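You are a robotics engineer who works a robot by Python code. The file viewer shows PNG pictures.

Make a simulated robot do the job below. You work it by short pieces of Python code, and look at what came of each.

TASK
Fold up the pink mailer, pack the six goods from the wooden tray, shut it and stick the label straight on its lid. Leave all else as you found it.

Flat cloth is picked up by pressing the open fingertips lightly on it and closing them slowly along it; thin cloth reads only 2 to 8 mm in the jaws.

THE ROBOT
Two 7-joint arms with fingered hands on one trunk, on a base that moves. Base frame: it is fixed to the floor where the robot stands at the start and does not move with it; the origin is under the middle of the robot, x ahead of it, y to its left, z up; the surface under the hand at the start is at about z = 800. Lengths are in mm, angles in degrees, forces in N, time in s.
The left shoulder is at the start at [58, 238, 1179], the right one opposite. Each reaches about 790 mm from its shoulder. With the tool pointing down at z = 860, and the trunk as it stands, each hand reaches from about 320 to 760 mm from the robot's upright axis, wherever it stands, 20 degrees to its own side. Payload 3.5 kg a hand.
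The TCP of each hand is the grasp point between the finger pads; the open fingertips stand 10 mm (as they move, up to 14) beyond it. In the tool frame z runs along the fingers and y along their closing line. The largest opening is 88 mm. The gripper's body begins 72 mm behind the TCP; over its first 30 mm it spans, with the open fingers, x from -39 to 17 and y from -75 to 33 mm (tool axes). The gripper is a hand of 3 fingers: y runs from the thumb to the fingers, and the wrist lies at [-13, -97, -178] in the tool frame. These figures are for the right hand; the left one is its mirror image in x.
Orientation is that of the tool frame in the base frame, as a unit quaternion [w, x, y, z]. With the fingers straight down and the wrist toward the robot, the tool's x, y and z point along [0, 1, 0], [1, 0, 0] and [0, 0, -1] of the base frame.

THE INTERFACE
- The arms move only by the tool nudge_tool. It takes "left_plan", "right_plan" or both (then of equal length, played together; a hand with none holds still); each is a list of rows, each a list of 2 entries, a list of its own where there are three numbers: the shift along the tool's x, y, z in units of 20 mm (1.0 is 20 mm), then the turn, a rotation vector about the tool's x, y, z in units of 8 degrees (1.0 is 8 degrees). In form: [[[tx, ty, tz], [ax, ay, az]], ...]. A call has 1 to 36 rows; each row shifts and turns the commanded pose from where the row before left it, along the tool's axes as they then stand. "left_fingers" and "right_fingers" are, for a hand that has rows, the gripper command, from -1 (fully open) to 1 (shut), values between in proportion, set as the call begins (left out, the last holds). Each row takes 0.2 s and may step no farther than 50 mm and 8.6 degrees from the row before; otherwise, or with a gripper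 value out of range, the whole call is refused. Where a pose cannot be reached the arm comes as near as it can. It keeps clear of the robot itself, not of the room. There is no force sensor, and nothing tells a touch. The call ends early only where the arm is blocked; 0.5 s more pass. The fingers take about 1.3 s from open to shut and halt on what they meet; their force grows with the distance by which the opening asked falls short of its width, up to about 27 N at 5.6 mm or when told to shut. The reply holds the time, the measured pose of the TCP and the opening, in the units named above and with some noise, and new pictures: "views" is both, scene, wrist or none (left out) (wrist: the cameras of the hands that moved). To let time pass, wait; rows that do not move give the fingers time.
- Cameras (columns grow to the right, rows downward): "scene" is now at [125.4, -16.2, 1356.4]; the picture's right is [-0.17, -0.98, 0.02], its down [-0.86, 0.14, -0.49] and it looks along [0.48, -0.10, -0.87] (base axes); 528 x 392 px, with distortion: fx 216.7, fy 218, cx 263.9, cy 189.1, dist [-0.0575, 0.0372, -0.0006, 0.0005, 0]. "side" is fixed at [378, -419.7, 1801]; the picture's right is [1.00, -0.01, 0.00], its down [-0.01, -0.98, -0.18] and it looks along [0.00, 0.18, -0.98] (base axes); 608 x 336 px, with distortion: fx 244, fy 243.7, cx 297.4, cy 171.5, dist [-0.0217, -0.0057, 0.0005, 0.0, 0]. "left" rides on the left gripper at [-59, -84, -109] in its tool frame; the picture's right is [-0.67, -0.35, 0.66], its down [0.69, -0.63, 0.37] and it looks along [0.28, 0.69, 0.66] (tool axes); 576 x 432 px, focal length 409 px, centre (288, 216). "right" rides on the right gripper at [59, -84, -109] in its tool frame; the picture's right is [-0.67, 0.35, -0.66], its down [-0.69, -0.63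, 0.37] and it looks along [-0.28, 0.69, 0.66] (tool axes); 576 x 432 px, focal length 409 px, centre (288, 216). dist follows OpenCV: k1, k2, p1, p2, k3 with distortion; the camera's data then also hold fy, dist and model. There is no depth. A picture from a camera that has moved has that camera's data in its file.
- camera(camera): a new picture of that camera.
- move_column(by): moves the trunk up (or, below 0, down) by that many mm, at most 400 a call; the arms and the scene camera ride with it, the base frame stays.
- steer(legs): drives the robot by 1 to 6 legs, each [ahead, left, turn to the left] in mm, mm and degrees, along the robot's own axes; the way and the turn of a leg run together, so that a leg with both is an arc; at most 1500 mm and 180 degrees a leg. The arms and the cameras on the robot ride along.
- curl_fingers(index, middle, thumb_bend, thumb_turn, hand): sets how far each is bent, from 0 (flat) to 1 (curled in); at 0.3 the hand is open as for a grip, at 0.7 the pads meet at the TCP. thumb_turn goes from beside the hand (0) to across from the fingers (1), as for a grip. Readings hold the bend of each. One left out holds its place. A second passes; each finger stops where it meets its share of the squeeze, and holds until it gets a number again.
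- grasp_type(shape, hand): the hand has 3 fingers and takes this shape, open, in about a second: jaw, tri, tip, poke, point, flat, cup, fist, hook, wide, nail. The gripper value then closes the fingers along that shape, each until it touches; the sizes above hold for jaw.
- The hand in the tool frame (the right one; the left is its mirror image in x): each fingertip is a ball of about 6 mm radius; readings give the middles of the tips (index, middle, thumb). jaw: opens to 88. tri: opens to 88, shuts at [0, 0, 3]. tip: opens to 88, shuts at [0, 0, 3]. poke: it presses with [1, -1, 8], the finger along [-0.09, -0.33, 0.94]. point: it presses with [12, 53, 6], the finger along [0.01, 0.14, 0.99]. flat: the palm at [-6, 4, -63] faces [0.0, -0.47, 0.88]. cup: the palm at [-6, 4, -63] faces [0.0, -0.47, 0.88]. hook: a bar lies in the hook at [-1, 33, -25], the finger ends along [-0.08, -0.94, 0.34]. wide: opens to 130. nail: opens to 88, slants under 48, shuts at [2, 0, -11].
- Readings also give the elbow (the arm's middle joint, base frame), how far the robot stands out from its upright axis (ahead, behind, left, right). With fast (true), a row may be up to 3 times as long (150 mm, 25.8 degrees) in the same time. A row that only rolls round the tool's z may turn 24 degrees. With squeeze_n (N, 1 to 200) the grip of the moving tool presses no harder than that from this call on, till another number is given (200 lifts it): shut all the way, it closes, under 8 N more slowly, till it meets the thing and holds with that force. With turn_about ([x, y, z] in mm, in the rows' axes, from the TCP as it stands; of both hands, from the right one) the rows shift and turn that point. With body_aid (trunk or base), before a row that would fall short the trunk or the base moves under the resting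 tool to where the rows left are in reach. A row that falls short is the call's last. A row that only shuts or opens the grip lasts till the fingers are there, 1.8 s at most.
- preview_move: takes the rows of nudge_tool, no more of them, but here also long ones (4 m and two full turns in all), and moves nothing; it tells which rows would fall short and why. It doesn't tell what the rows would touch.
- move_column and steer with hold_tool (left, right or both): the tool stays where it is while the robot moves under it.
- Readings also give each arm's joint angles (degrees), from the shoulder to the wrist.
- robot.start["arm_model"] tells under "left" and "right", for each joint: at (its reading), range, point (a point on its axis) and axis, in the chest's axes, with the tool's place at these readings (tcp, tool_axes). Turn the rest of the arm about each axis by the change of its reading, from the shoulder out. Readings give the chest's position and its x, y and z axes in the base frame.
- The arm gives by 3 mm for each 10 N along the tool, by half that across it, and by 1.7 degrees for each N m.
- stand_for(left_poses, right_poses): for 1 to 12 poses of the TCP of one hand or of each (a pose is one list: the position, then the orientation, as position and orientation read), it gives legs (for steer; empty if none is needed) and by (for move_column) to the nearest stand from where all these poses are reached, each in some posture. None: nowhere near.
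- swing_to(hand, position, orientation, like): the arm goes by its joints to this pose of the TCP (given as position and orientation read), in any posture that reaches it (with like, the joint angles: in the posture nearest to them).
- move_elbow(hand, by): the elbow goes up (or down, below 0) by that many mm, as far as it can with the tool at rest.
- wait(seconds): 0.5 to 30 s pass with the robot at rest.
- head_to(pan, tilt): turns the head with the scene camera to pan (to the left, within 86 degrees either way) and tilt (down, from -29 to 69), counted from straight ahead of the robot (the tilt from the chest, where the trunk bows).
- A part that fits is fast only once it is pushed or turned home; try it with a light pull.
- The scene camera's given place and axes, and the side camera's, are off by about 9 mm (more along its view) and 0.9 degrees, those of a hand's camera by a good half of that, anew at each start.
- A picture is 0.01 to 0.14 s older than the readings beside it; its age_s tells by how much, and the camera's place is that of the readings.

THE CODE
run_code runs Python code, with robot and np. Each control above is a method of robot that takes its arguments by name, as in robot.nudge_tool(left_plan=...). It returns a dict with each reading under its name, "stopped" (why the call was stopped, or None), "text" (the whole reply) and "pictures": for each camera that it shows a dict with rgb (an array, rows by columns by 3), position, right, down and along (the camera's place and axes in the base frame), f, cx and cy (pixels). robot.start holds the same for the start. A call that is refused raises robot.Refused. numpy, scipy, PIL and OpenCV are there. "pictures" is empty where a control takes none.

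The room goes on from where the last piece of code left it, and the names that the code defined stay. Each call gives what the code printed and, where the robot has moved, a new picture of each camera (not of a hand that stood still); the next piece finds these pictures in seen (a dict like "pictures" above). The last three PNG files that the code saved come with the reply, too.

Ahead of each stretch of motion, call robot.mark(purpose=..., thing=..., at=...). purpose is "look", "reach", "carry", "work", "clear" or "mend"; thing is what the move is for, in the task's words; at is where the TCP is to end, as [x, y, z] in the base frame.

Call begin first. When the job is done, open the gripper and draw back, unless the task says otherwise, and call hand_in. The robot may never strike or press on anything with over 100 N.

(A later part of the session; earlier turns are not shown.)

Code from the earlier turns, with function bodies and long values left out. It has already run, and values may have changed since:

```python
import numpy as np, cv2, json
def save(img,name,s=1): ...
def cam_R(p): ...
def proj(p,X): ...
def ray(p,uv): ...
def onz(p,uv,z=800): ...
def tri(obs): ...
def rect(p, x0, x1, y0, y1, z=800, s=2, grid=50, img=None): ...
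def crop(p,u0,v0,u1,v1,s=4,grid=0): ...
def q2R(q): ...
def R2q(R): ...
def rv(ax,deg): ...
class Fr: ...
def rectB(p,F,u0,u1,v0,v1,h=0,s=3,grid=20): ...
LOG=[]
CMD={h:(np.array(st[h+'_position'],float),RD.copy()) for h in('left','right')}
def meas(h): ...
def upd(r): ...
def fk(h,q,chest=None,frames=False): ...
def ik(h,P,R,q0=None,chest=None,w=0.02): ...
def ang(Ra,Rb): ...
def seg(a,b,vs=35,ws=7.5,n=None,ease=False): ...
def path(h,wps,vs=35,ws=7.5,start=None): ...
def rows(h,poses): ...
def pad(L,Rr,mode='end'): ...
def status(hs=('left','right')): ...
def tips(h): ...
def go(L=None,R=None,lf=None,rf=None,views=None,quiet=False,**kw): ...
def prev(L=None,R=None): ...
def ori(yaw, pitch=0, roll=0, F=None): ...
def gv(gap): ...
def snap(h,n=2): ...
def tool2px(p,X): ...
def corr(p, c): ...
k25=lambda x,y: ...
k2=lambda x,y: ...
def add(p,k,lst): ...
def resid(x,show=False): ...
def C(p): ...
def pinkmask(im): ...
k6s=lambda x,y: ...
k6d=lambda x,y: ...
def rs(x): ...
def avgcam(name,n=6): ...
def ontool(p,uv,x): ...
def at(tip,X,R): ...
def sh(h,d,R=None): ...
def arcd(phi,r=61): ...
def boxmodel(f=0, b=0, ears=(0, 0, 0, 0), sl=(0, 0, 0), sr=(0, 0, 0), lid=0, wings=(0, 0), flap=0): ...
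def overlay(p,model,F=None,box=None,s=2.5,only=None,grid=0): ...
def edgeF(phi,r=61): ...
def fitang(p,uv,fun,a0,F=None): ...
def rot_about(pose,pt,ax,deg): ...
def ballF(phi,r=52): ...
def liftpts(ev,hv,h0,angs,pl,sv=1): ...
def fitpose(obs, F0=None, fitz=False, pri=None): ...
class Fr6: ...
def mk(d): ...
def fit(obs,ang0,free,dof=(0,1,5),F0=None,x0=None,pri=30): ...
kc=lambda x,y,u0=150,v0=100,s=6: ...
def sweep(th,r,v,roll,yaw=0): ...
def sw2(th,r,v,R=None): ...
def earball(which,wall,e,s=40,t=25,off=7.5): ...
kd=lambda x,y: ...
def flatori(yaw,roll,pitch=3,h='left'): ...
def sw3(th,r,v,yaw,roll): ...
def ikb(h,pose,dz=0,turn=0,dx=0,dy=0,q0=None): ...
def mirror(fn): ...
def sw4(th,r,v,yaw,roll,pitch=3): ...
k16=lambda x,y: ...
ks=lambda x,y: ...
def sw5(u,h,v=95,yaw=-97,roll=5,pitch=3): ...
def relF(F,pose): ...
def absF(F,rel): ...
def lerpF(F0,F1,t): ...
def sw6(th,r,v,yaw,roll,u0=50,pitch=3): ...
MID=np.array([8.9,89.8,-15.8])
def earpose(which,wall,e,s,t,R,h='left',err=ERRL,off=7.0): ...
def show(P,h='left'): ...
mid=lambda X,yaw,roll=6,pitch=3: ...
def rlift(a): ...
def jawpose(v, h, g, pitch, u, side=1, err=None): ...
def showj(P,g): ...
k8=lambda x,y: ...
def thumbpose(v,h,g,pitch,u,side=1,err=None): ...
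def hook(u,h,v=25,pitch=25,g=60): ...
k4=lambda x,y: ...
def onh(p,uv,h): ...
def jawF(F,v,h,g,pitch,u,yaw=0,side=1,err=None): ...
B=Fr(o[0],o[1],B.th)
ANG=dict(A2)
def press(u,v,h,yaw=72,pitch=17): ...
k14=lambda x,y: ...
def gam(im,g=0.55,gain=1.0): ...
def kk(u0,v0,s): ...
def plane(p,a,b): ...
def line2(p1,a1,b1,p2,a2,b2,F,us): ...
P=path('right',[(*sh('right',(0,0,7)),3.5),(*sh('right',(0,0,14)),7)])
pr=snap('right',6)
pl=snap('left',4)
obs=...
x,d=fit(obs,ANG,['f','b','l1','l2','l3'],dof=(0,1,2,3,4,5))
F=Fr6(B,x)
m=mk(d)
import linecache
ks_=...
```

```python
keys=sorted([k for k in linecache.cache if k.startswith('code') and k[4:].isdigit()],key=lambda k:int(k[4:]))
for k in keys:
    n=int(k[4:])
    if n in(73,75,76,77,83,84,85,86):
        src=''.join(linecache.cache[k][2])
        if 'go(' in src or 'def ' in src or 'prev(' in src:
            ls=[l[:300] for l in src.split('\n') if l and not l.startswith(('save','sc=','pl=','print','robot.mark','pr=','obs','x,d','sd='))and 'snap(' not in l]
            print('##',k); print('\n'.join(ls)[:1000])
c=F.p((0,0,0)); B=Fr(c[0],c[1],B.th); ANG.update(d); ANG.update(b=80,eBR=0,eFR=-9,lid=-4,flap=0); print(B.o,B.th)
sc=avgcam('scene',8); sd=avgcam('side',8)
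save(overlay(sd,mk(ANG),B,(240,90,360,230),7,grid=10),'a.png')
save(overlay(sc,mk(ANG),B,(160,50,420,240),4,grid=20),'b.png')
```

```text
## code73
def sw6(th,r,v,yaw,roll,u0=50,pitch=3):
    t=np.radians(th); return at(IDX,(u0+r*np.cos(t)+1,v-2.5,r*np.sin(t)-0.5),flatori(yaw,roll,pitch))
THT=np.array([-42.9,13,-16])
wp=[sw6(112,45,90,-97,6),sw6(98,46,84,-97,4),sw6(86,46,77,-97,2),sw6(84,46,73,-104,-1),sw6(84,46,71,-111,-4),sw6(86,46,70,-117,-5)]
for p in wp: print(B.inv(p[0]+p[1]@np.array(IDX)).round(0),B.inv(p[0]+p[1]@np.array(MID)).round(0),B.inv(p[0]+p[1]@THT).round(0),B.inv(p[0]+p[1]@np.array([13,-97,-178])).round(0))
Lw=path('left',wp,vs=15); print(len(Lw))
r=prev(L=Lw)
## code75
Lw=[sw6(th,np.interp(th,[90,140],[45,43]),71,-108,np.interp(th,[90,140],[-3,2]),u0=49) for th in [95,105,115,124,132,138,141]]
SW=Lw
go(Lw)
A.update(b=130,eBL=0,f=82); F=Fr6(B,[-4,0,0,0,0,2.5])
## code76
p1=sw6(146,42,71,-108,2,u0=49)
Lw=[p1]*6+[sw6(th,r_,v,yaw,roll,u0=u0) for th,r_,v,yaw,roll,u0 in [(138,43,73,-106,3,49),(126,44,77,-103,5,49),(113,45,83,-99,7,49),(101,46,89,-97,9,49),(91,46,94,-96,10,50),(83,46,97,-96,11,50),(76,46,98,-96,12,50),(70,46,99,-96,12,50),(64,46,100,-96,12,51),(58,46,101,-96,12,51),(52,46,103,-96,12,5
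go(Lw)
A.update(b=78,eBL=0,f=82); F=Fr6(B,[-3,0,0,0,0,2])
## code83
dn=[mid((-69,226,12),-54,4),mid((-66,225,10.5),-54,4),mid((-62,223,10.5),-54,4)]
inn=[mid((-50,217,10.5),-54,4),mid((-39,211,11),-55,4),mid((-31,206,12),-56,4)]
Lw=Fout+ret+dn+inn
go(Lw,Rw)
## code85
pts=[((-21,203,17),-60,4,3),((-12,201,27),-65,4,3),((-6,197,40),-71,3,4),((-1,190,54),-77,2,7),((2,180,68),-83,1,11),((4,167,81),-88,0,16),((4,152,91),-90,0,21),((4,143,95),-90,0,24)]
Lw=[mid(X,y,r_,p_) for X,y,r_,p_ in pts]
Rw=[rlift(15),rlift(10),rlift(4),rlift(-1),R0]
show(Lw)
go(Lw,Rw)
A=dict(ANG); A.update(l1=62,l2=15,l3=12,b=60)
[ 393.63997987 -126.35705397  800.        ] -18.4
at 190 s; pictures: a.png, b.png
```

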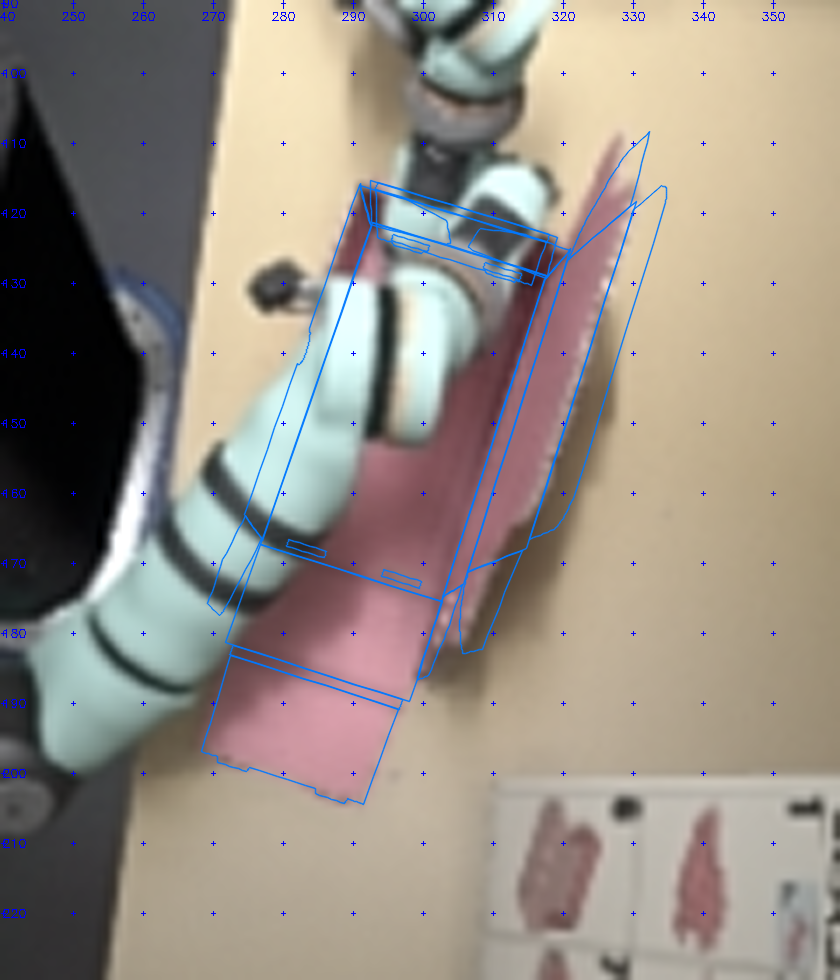

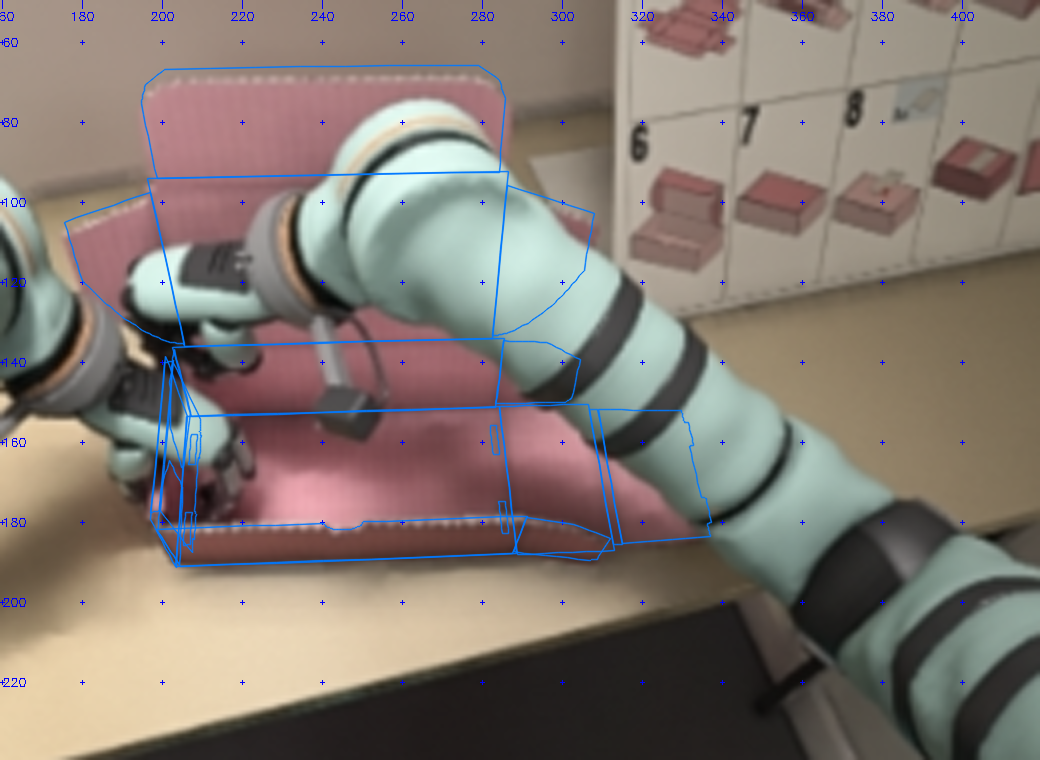

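```python
ANG.update(b=81.5,lid=0)
E=[np.array(onz(C(sd),uv,800)).reshape(-1) for uv in[(272.8,90),(266.2,140),(258,205),(254.5,229)]]
E2=[np.array(onz(C(sc),uv,800)).reshape(-1) for uv in[(180,238),(260,218),(340,197.5)]]
print([e.round(0)[:2].tolist() for e in E+E2]); print([B.inv(e).round(0)[:2].tolist() for e in E+E2])
ERRL=np.array([-0.8,2,1.5]); ERRR=np.array([-0.3,2.5,0.5])
def TL(X,yaw,pitch=0,roll=0): return (B.p(np.array(X,float)-ERRL),ori(yaw,pitch,roll))
def TR(X,yaw,pitch=0,roll=0): return (B.p(np.array(X,float)-ERRR),ori(yaw,pitch,roll))
SX=np.array([-1,1,1])
def midR(X,yaw,roll=6,pitch=3): return at(MID*SX,np.array(X,float)-ERRR,flatori(yaw,roll,pitch,'right'))
Lw=[CMD['left']]*3+path('left',[TL((-21,102,58),-89,-8),TL((-16,90,86),-90,-5),TL((-9,56,84),-90,-2),TL((-5,39,52),-90,0),(*TL((-5,38,16),-90,0),25)],vs=38)
Rw=path('right',[TR((22,80,125),73,15),TR((0,0,150),78,10),TR((-10,-150,135),88,6),midR((5,-185,62),94,9),midR((62,-182,38),98,10)],vs=48)
print(len(Lw),len(Rw)); r=prev(Lw,Rw)
q=None
for p in Rw[::2]:
    q,e,a=ik('right',p[0],p[1],q); print(B.inv(p[0]).round(0),q.round(0),round(e,1),(p[0]+p[1]@np.array([-13,-97,-178])).round(0))
es=[-12,8,28,48,66,84,102,118,132,142,148]
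Ein=[earpose('BR',81,e,np.interp(e,[0,60,90,140],[35,29,37,43]),np.interp(e,[0,148],[30,17]),flatori(97,8,3,'right'),'right',ERRR) for e in es]
pre=[midR((80,-165,32),99,10),earpose('BR',80,-25,32,30,flatori(99,10,3,'right'),'right',ERRR)]
show(Rw[-1:]+pre+Ein,'right')
for p in pre+Ein[::3]:
    q,e,a=ik('right',p[0],p[1],q); print(q.round(0),round(e,1),(p[0]+p[1]@np.array([-13,-97,-178])).round(0),(p[0]+p[1]@np.array([-39,-20,-95])).round(0))
```

```text
[[286.0, 142.0], [261.0, -91.0], [231.0, -367.0], [219.0, -462.0], [279.0, 73.0], [258.0, -114.0], [236.0, -322.0]]
[[-186.0, 221.0], [-138.0, -8.0], [-79.0, -279.0], [-60.0, -373.0], [-172.0, 153.0], [-132.0, -31.0], [-88.0, -235.0]]
9 13
every row is in reach
left fingertips at the last pose, as now bent (base frame): [[392.0, -103.0, 814.0], [406.0, -107.0, 814.0], [407.0, -73.0, 814.0]]
right fingertips at the last pose, as now bent (base frame): [[360.0, -400.0, 818.0], [374.0, -410.0, 858.0], [362.0, -406.0, 855.0]]
[ 22.  77. 124.] [ 52.  25. -32. 109.  79. -83.  20.] 0.0 [ 369. -181. 1071.]
[  0.  -3. 150.] [ 51.  39. -28. 118.  97. -90.  20.] 0.0 [ 340. -244. 1108.]
[ -5. -78. 142.] [ 44.  48. -20. 119. 111. -93.   9.] 0.0 [ 324. -313. 1105.]
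[ -10. -152.  134.] [ 35.  56. -11. 118. 124. -98.  -4.] 0.0 [ 308. -380. 1101.]
[  -8. -214.   89.] [  27.   58.   -7.  110.  130. -102.  -15.] 0.0 [ 306. -440. 1058.]
[  -6. -276.   43.] [  23.   59.   -7.   99.  134. -108.  -25.] 0.0 [ 303. -499. 1013.]
[  56. -274.   19.] [  37.   52.  -14.   78.  134. -116.  -31.] 0.0 [ 373. -516.  988.]
[[45.0, -195.0, 45.0], [62.0, -184.0, 38.0], [16.0, -262.0, 46.0]]
[[64.0, -178.0, 39.0], [80.0, -167.0, 32.0], [35.0, -245.0, 40.0]]
[[83.0, -135.0, 31.0], [100.0, -124.0, 23.0], [55.0, -202.0, 32.0]]
[[77.0, -146.0, 32.0], [95.0, -136.0, 25.0], [48.0, -213.0, 32.0]]
[[62.0, -154.0, 34.0], [80.0, -144.0, 27.0], [33.0, -221.0, 34.0]]
[[45.0, -154.0, 35.0], [62.0, -144.0, 28.0], [15.0, -221.0, 35.0]]
[[29.0, -146.0, 35.0], [46.0, -136.0, 28.0], [-0.0, -213.0, 35.0]]
[[19.0, -136.0, 35.0], [36.0, -126.0, 28.0], [-11.0, -203.0, 35.0]]
[[9.0, -128.0, 35.0], [26.0, -118.0, 28.0], [-20.0, -195.0, 35.0]]
[[4.0, -116.0, 34.0], [22.0, -106.0, 27.0], [-25.0, -183.0, 35.0]]
[[4.0, -105.0, 33.0], [21.0, -94.0, 26.0], [-25.0, -171.0, 33.0]]
[[7.0, -94.0, 31.0], [24.0, -84.0, 24.0], [-22.0, -161.0, 31.0]]
[[11.0, -88.0, 30.0], [28.0, -77.0, 23.0], [-19.0, -154.0, 30.0]]
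[[14.0, -85.0, 29.0], [31.0, -74.0, 22.0], [-16.0, -151.0, 29.0]]
[  42.   48.  -16.   72.  132. -117.  -33.] 0.0 [ 398. -506.  982.] [ 430. -431.  900.]
[  47.   42.  -18.   67.  127. -115.  -33.] 0.0 [ 431. -471.  974.] [ 463. -396.  892.]
[  43.   44.  -16.   72.  126. -113.  -33.] 0.0 [ 413. -479.  976.] [ 449. -405.  894.]
[  34.   48.  -14.   87.  126. -110.  -28.] 0.0 [ 367. -464.  979.] [ 403. -389.  898.]
[  31.   47.  -15.   95.  123. -107.  -23.] 0.0 [ 353. -428.  979.] [ 389. -353.  897.]
[  34.   43.  -17.   94.  120. -106.  -22.] 0.0 [ 369. -403.  974.] [ 405. -328.  892.]
at 190 s; pictures: scene, side
```

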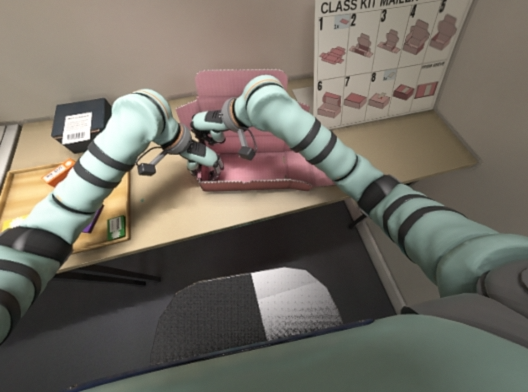

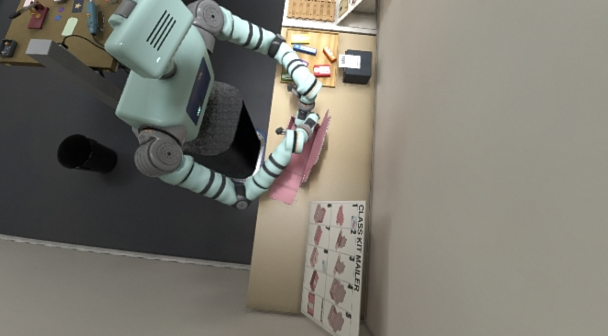

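```python
Lw=Lw+[TL((-5,38,h),-90,0) for h in(11,7.5,4.5)]
robot.mark(purpose='reach',thing='pink mailer (hold its floor; back right ear)',at=Rw[-1][0].round().tolist())
r=go(Lw,Rw,lf=gv(70),squeeze_n=200,quiet=True)
r=upd(robot.curl_fingers(index=0,middle=0,thumb_bend=0.9,thumb_turn=0.3,hand='right')); status()
pr=snap('right'); pl=snap('left'); sd=avgcam('side',6); sc=avgcam('scene',6)
save(np.hstack([overlay(pl,mk(ANG),B,None,1.5),overlay(pr,mk(ANG),B,None,1.5)]),'c.png')
save(overlay(sc,mk(ANG),B,(160,50,420,240),4),'b.png')
```

```text
left B [-4.3 37.7 13. ] err [-0.1  1.7 10. ] aerr [-0.7 -0.2  0.6] gap 71.2 bend [0.38, 0.38, 0.38, 0.99] q [45.8, 18.0, -30.2, 94.8, 96.1, -104.3, -11.0] elb [287.1, 227.6, 899.8]
   tips(B) [[-8.7, -3.8, 9.6], [5.9, -2.7, 10.6], [-4.2, 79.4, 9.2]] tool [[-4.9, 41.4, 3.9], [9.8, 40.5, 2.9], [0.5, -41.7, 3.3]]
right B [  55.2 -267.9   20.2] err [-0.9  6.2  1. ] aerr [-0.  -0.3  0.3] gap 38.4 bend [0.27, 0.25, 0.93, 0.29] q [37.3, 52.9, -15.5, 79.8, 133.8, -113.8, -30.9] elb [86.8, -486.7, 968.1]
   tips(B) [[45.3, -216.1, 22.7], [60.5, -209.1, 26.5], [17.6, -246.9, 57.9]] tool [[6.6, 52.4, 0.9], [-8.2, 58.6, -5.0], [41.4, 25.0, -30.7]]
at 195 s; pictures: scene, right, left, side, c.png, b.png
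```

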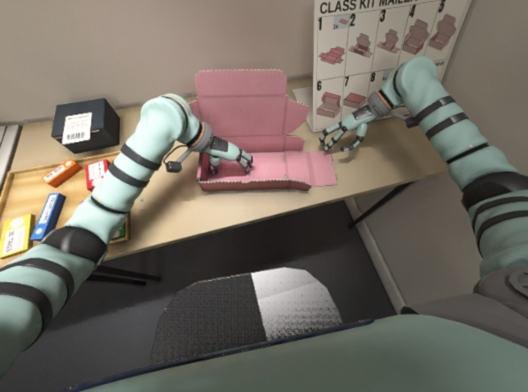

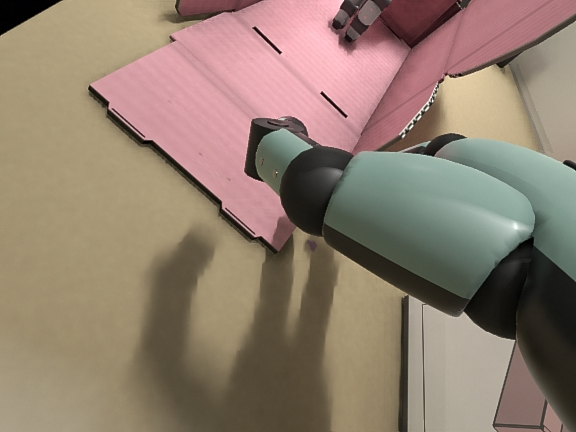

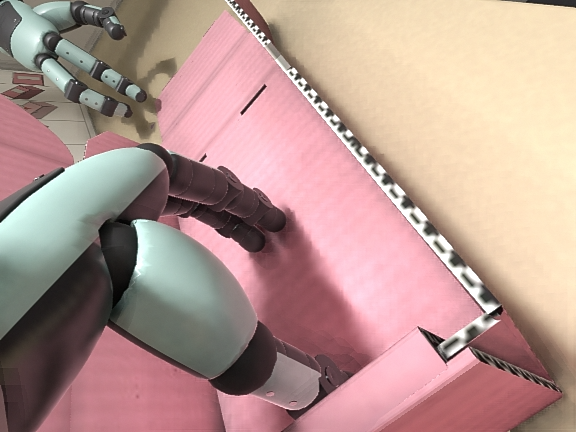

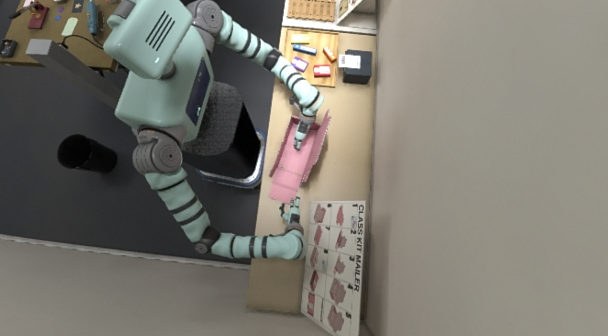

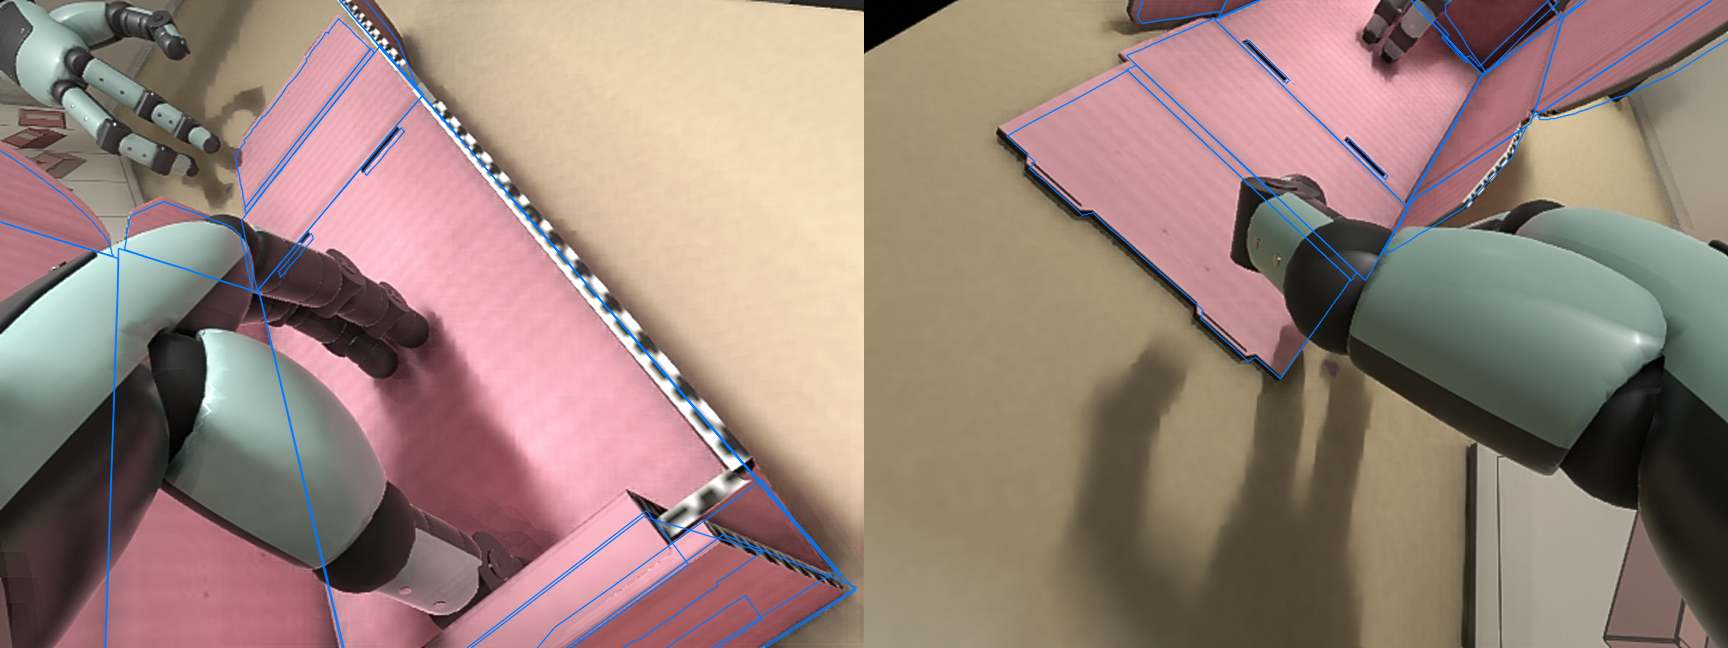

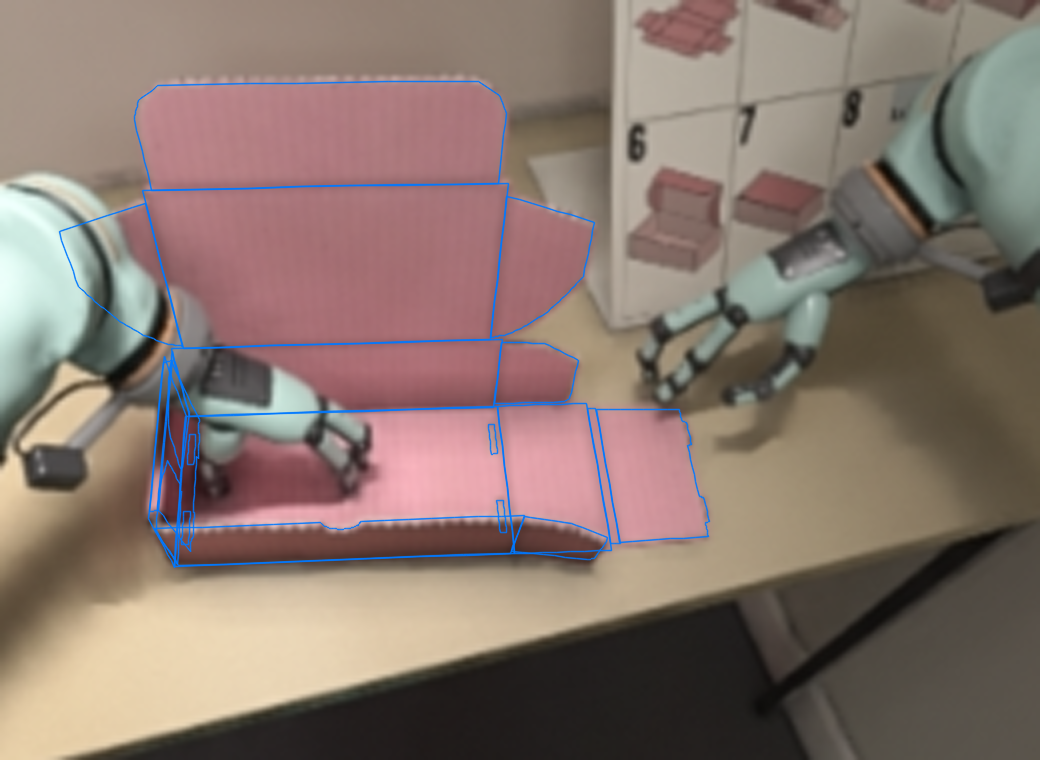

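```python
pr=snap('right',10); r=upd(robot.wait(seconds=0.5)); status(['right'])
save(np.hstack([crop(gam(pr['rgb'],0.8,1.2),85,80,175,160,9),crop(gam(pr['rgb'],0.8,1.2),200,185,290,265,9)]),'a.png')
save(crop(gam(pr['rgb'],0.7,1.5),360,0,480,70,10),'b.png')
```

```text
right B [  55.1 -267.7   20.1] err [-1.1  6.3  0.9] aerr [-0.  -0.3  0.3] gap 40.9 bend [0.21, 0.17, 0.94, 0.28] q [37.3, 52.9, -15.5, 79.8, 133.8, -113.8, -30.9] elb [86.8, -486.7, 968.1]
   tips(B) [[43.4, -209.3, 25.4], [60.5, -199.0, 27.6], [16.5, -246.3, 57.8]] tool [[8.3, 59.2, -1.4], [-8.9, 68.5, -5.9], [42.3, 25.5, -30.5]]
at 196 s; pictures: scene, side, a.png, b.png
```

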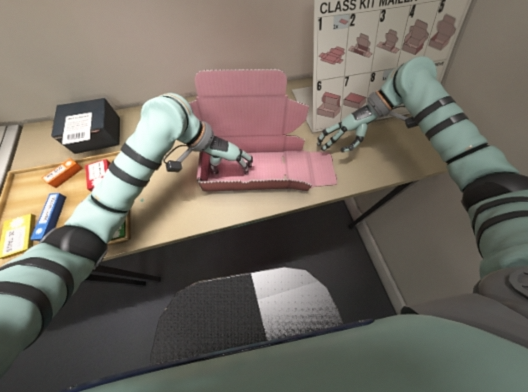

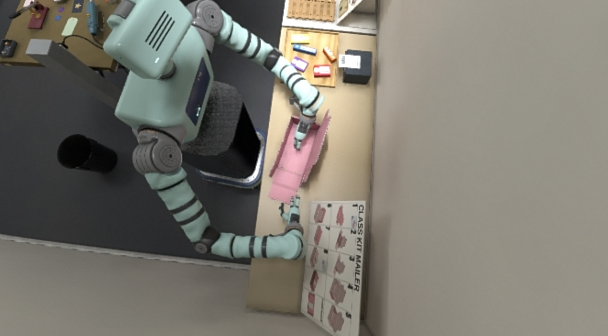

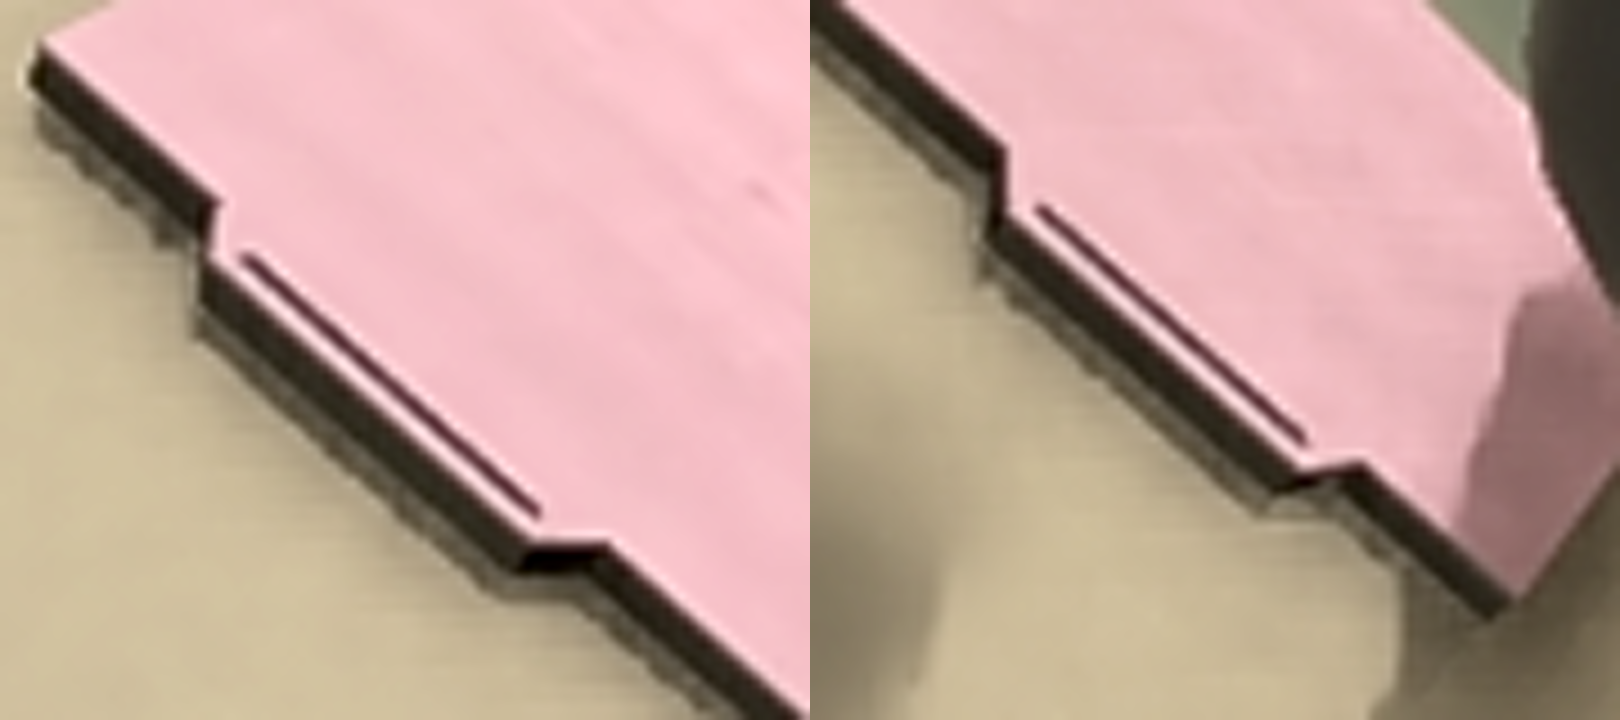

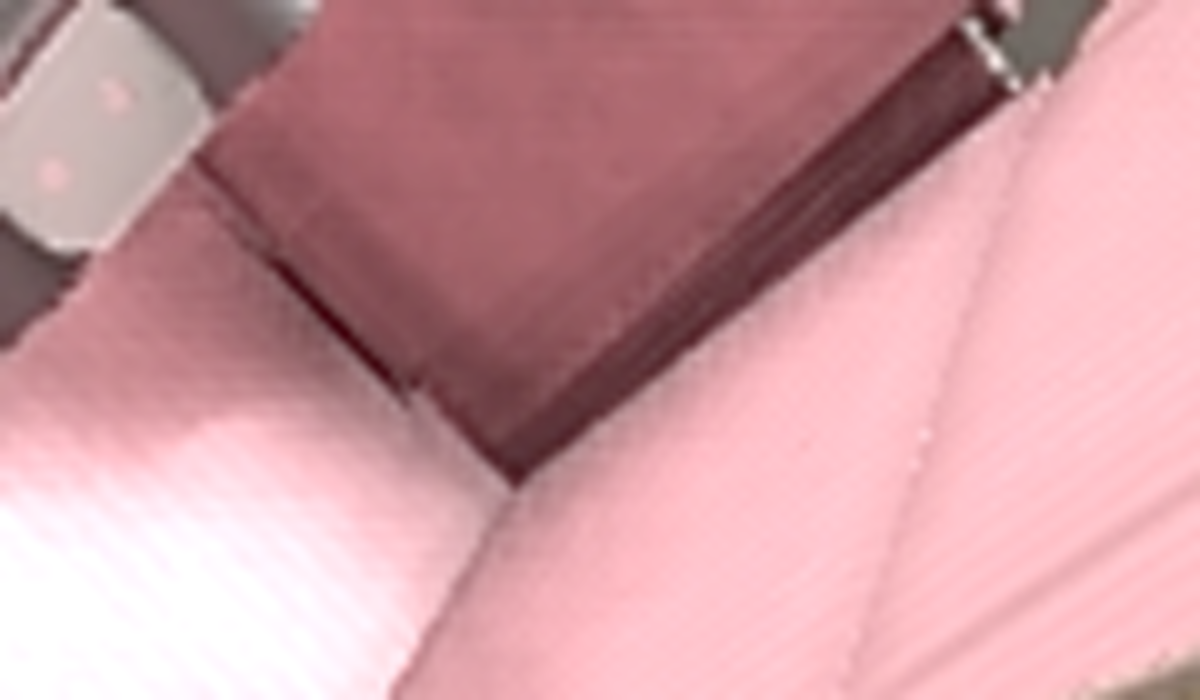

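```python
print([l.get('time') for l in LOG if 'click' in str(l).lower()])
r=upd(robot.curl_fingers(index=0,middle=0,hand='right')); status(['right']); print(r['text'][-700:])
```

```text
[]
right B [  55.2 -267.7   20.2] err [-1.   6.3  1. ] aerr [-0.  -0.3  0.3] gap 49.3 bend [0.0, 0.0, 0.94, 0.28] q [37.3, 52.9, -15.5, 79.8, 133.8, -113.8, -30.9] elb [86.8, -486.7, 968.1]
   tips(B) [[44.3, -190.3, 43.1], [61.5, -179.4, 38.5], [16.6, -246.2, 57.9]] tool [[8.9, 78.9, -18.2], [-9.5, 88.5, -16.0], [42.3, 25.5, -30.5]]
4.7, 96.2, -104.5, -10.9]
left_elbow: [286.3, 228.0, 898.7]
right_position: [361.5, -397.8, 820.2]
right_orientation: [-0.073, 0.127, 0.989, 0.032]
right_finger_gap: 49.3
right_shape: fingers
right_bend: [0.0, 0.0, 0.94, 0.28]
right_fingertips: [[8.9, 78.9, -18.2], [-9.5, 88.5, -16.0], [42.3, 25.5, -30.5]]
right_joint angles: [37.3, 52.9, -15.5, 79.8, 133.8, -113.8, -30.9]
right_elbow: [86.8, -486.7, 968.1]
trunk travel left (down, up): [-203.0, 251.0]
robot x, y, heading: [-40.4, 7.2, -11.7]
stands out: [569.0, 242.0, 354.0, 529.0]
chest position: [-16.5, -1.6, 1126.2]
chest axes: [[0.9651, -0.2004, -0.1687], [0.2036, 0.9791, 0.0012], [0.1649, -0.0355, 0.9857]]
head pan, tilt: [-10.1, 54.1]
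at 197 s; pictures: scene, right, left, side
```

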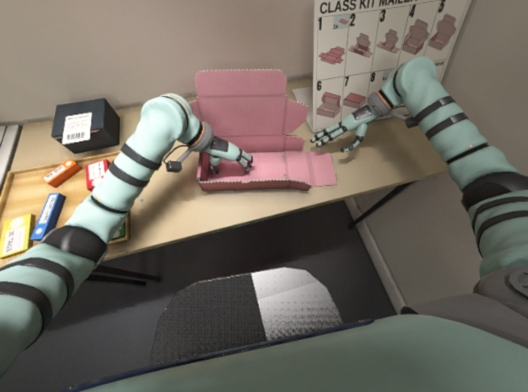

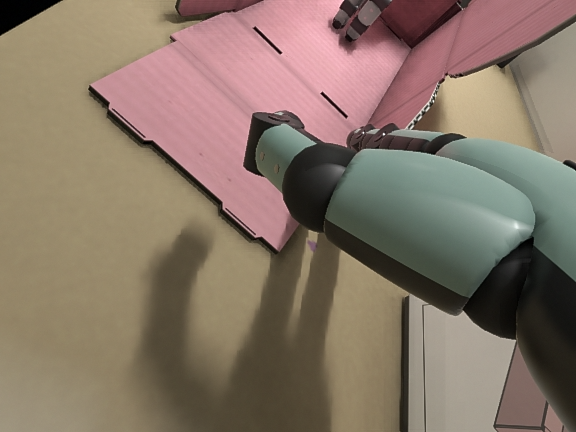

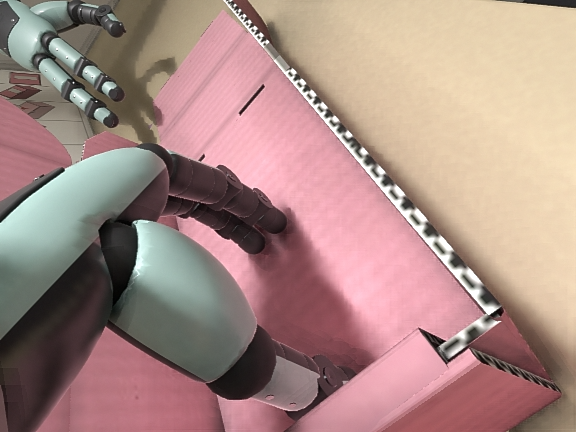

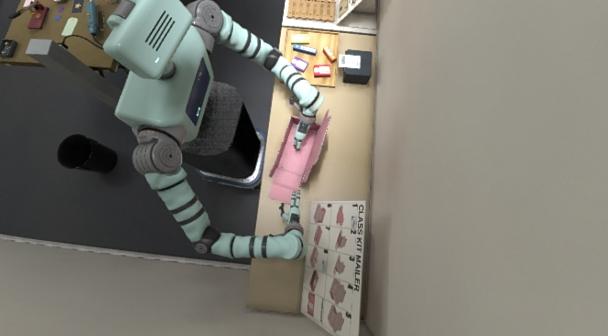

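```python
ERRR=np.array([-1.3,4.5,1.0])
es=[-12,8,28,48,66,84,102,118,132,142,148]
Ein=[earpose('BR',81.5,e,np.interp(e,[0,60,90,140],[35,29,37,43]),np.interp(e,[0,148],[30,17]),flatori(97,8,3,'right'),'right',ERRR) for e in es]
pre=[midR((86,-176,33),98,9),midR((96,-156,28),97,8)]
Rw=pre+Ein
Lw=[sh('left',(0,0,1.2)),sh('left',(0,0,2.3))]
robot.mark(purpose='work',thing='back right ear of the pink mailer (fold in)',at=Rw[-1][0].round().tolist())
r=go(Lw,Rw)
A=dict(ANG); A.update(eBR=145)
pr=snap('right'); pl=snap('left'); sd=avgcam('side',6); sc=avgcam('scene',6)
save(np.hstack([overlay(pl,mk(A),B,None,1.5),overlay(pr,mk(A),B,None,1.5)]),'c.png')
save(overlay(sd,mk(A),B,(250,100,350,220),7,only=['eBR','eFR','floor','innerR']),'b.png')
```

```text
t 200.3
left B [-4.2 37.5 13. ] err [0.  1.5 7.7] aerr [-0.6 -0.1  0.3] gap 66.2 bend [0.39, 0.4, 0.41, 0.99] q [46.0, 17.9, -30.4, 94.5, 96.2, -104.5, -10.9] elb [288.9, 226.3, 902.2]
   tips(B) [[-9.4, -2.4, 9.2], [5.4, -2.5, 10.1], [-4.6, 77.5, 10.4]] tool [[-5.5, 39.8, 4.2], [9.3, 40.0, 3.3], [-0.2, -40.1, 2.2]]
right B [  26.8 -164.2    4.1] err [0.6 1.5 1.9] aerr [-0.1 -0.1  0.2] gap 50.1 bend [0.0, 0.02, 0.96, 0.28] q [35.6, 44.5, -19.9, 93.9, 119.5, -103.1, -22.2] elb [93.1, -457.3, 933.0]
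   tips(B) [[14.0, -83.9, 30.8], [33.9, -77.7, 19.3], [-13.1, -142.8, 41.1]] tool [[10.7, 82.1, -21.8], [-10.9, 86.5, -12.7], [42.7, 25.5, -30.8]]
at 201 s; pictures: scene, right, side, c.png, b.png
```

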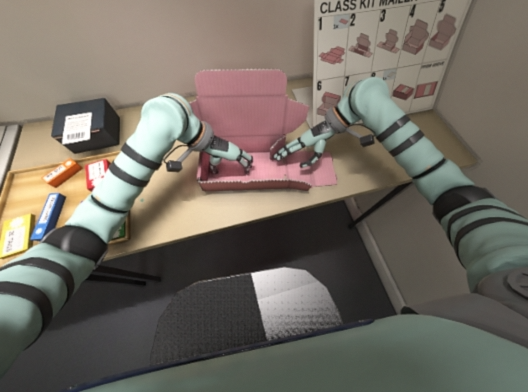

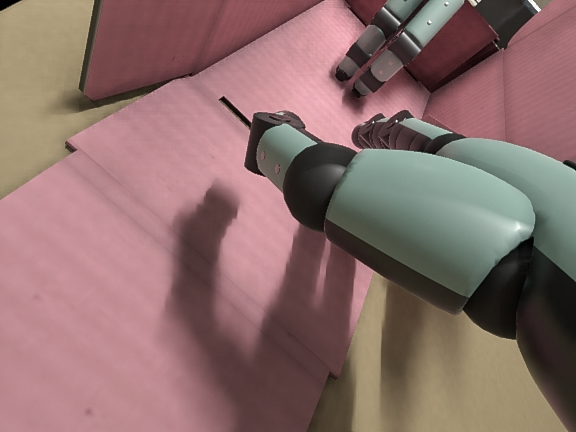

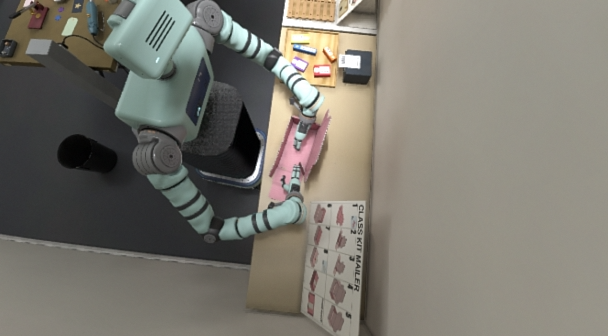

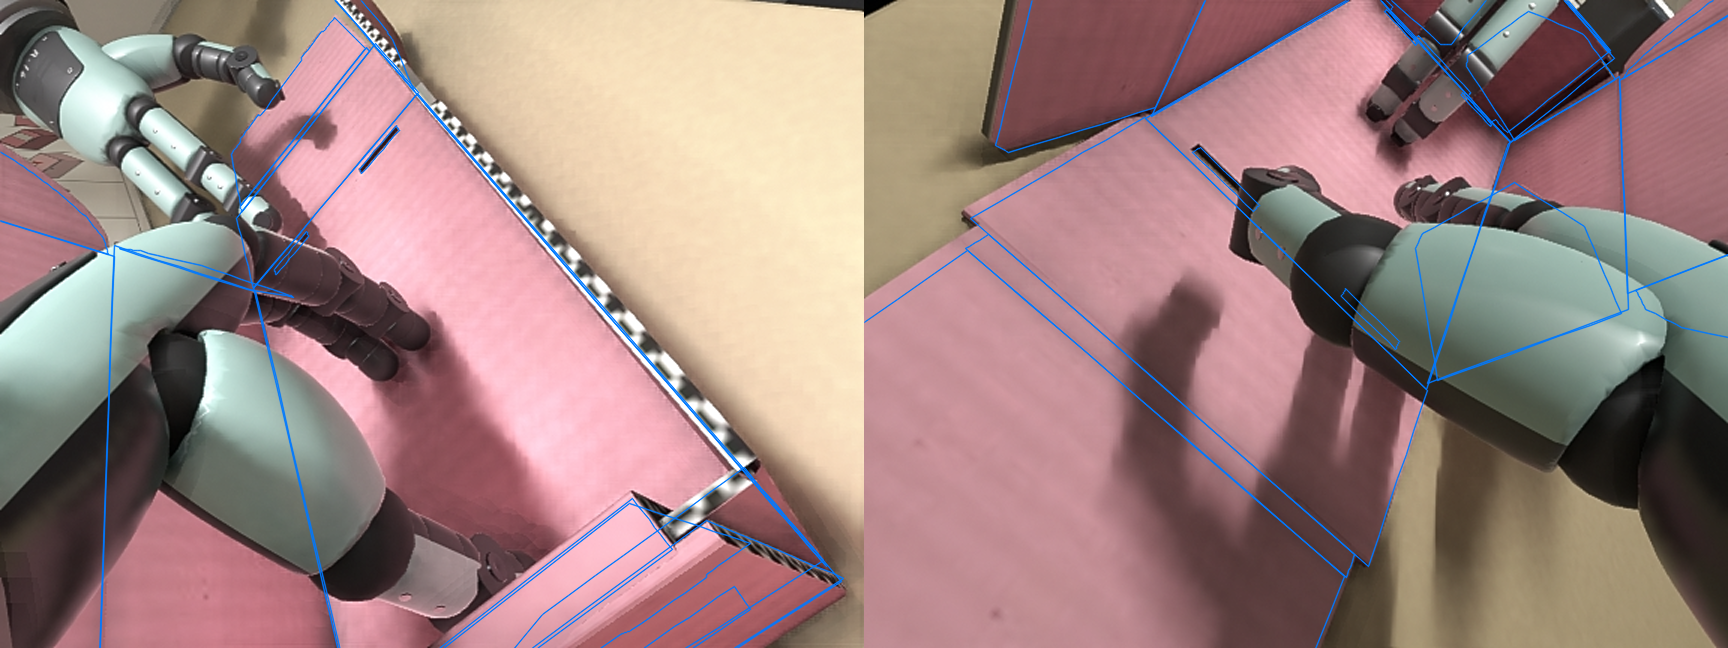

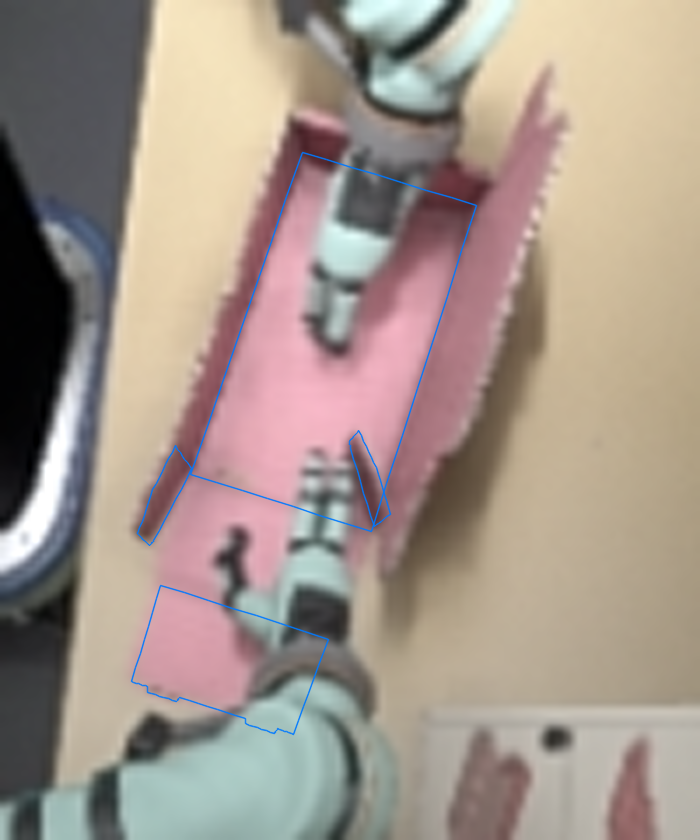

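```python
ERRR=np.array([-0.5,3.5,1.3])
FO=lambda y,r_=8,p_=3: flatori(y,r_,p_,'right')
Eout=[earpose('BR',81,e,np.interp(e,[0,60,90,140],[35,36,39,43]),17,FO(96),'right',ERRR) for e in [140,126,110,96,84,73,62]]
rnd=[midR((10,-152,27),94,8),midR((-35,-170,27),92,8),midR((-72,-172,27),92,8),midR((-88,-162,27),92,8)]
es=[-20,0,22,44,66,86,104,120,133,143,149]
Fin=[earpose('FR',83,e,np.interp(e,[0,100,149],[41,41,51]),np.interp(e,[0,148],[27,16]),FO(np.interp(e,[0,149],[92,86])),'right',ERRR) for e in es]
Rw=Eout+path('right',rnd,vs=48,start=Eout[-1])+Fin
show(Rw[::2],'right'); r=prev(R=Rw)
q=None
for p in Rw[::3]:
    q,e,a=ik('right',p[0],p[1],q); print(q.round(0),round(e,1),(p[0]+p[1]@np.array([-13,-97,-178])).round(0))
```

```text
[[10.0, -90.0, 29.0], [27.0, -80.0, 22.0], [-21.0, -156.0, 29.0]]
[[2.0, -111.0, 30.0], [20.0, -101.0, 23.0], [-28.0, -177.0, 30.0]]
[[5.0, -129.0, 29.0], [23.0, -119.0, 22.0], [-25.0, -195.0, 29.0]]
[[14.0, -141.0, 28.0], [31.0, -131.0, 21.0], [-17.0, -207.0, 28.0]]
[[-30.0, -174.0, 33.0], [-12.0, -164.0, 26.0], [-64.0, -238.0, 33.0]]
[[-89.0, -184.0, 33.0], [-72.0, -175.0, 26.0], [-125.0, -248.0, 33.0]]
[[-98.0, -153.0, 31.0], [-80.0, -144.0, 24.0], [-133.0, -217.0, 31.0]]
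[[-68.0, -157.0, 33.0], [-50.0, -149.0, 26.0], [-105.0, -220.0, 33.0]]
[[-43.0, -139.0, 33.0], [-24.0, -131.0, 26.0], [-81.0, -201.0, 33.0]]
[[-35.0, -112.0, 31.0], [-16.0, -105.0, 24.0], [-75.0, -173.0, 31.0]]
[[-33.0, -93.0, 29.0], [-14.0, -86.0, 22.0], [-74.0, -153.0, 29.0]]
[[-35.0, -81.0, 28.0], [-16.0, -74.0, 21.0], [-76.0, -141.0, 28.0]]
every row is in reach
right fingertips at the last pose, as now bent (base frame): [[336.0, -190.0, 828.0], [349.0, -191.0, 818.0], [284.0, -226.0, 839.0]]
[  34.   45.  -19.   95.  119. -102.  -22.] 0.0 [ 364. -404.  973.]
[  30.   48.  -16.   96.  122. -103.  -25.] 0.0 [ 347. -431.  974.]
[  31.   49.  -15.   92.  124. -105.  -28.] 0.0 [ 351. -454.  972.]
[  13.   55.   -4.  108.  125. -101.  -26.] 0.0 [ 262. -471.  977.]
[  6.  54.  -4. 119. 120. -98. -21.] 0.0 [ 229. -429.  975.]
[ 14.  53.  -7. 112. 120. -99. -21.] 0.0 [ 265. -440.  977.]
[ 19.  49. -11. 111. 114. -97. -15.] 0.0 [ 287. -408.  975.]
[ 20.  46. -14. 113. 109. -95. -11.] 0.0 [ 292. -382.  972.]
at 201 s; pictures: scene, side
```

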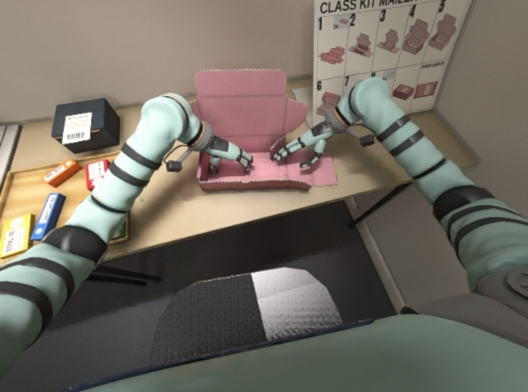

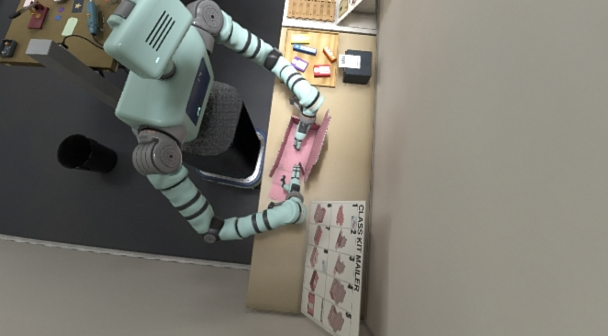

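```python
robot.mark(purpose='work',thing='front right ear of the pink mailer (fold in)',at=Rw[-1][0].round().tolist())
r=go(R=Rw); status(['left'])
A=dict(ANG); A.update(eBR=78,eFR=146)
pr=snap('right'); pl=snap('left'); sd=avgcam('side',6); sc=avgcam('scene',6)
save(np.hstack([overlay(pl,mk(A),B,None,1.5),overlay(pr,mk(A),B,None,1.5)]),'c.png')
save(overlay(sd,mk(A),B,(250,100,350,220),7,only=['eBR','eFR','floor','innerR']),'b.png')
```

```text
t 205.8
right B [ -39.3 -157.9    3.8] err [-0.6  2.7  1.9] aerr [-0.1 -0.1 -0.1] gap 51.3 bend [0.0, 0.0, 0.95, 0.28] q [21.2, 46.6, -15.3, 114.4, 108.0, -93.7, -9.1] elb [22.2, -464.1, 914.2]
   tips(B) [[-35.6, -75.2, 33.1], [-15.9, -71.8, 22.7], [-74.3, -129.1, 40.8]] tool [[10.7, 83.7, -24.2], [-9.5, 89.3, -16.0], [42.7, 25.5, -30.8]]
left B [-4.  37.4 12.9] err [0.2 1.4 7.6] aerr [-0.6 -0.1  0.3] gap 66.3 bend [0.39, 0.4, 0.41, 0.99] q [46.0, 17.9, -30.4, 94.4, 96.3, -104.5, -11.0] elb [288.9, 226.3, 902.2]
   tips(B) [[-9.3, -2.5, 9.1], [5.5, -2.6, 10.0], [-4.5, 77.5, 10.3]] tool [[-5.5, 39.8, 4.2], [9.3, 40.0, 3.3], [-0.2, -40.1, 2.2]]
at 206 s; pictures: scene, right, side, c.png, b.png
```

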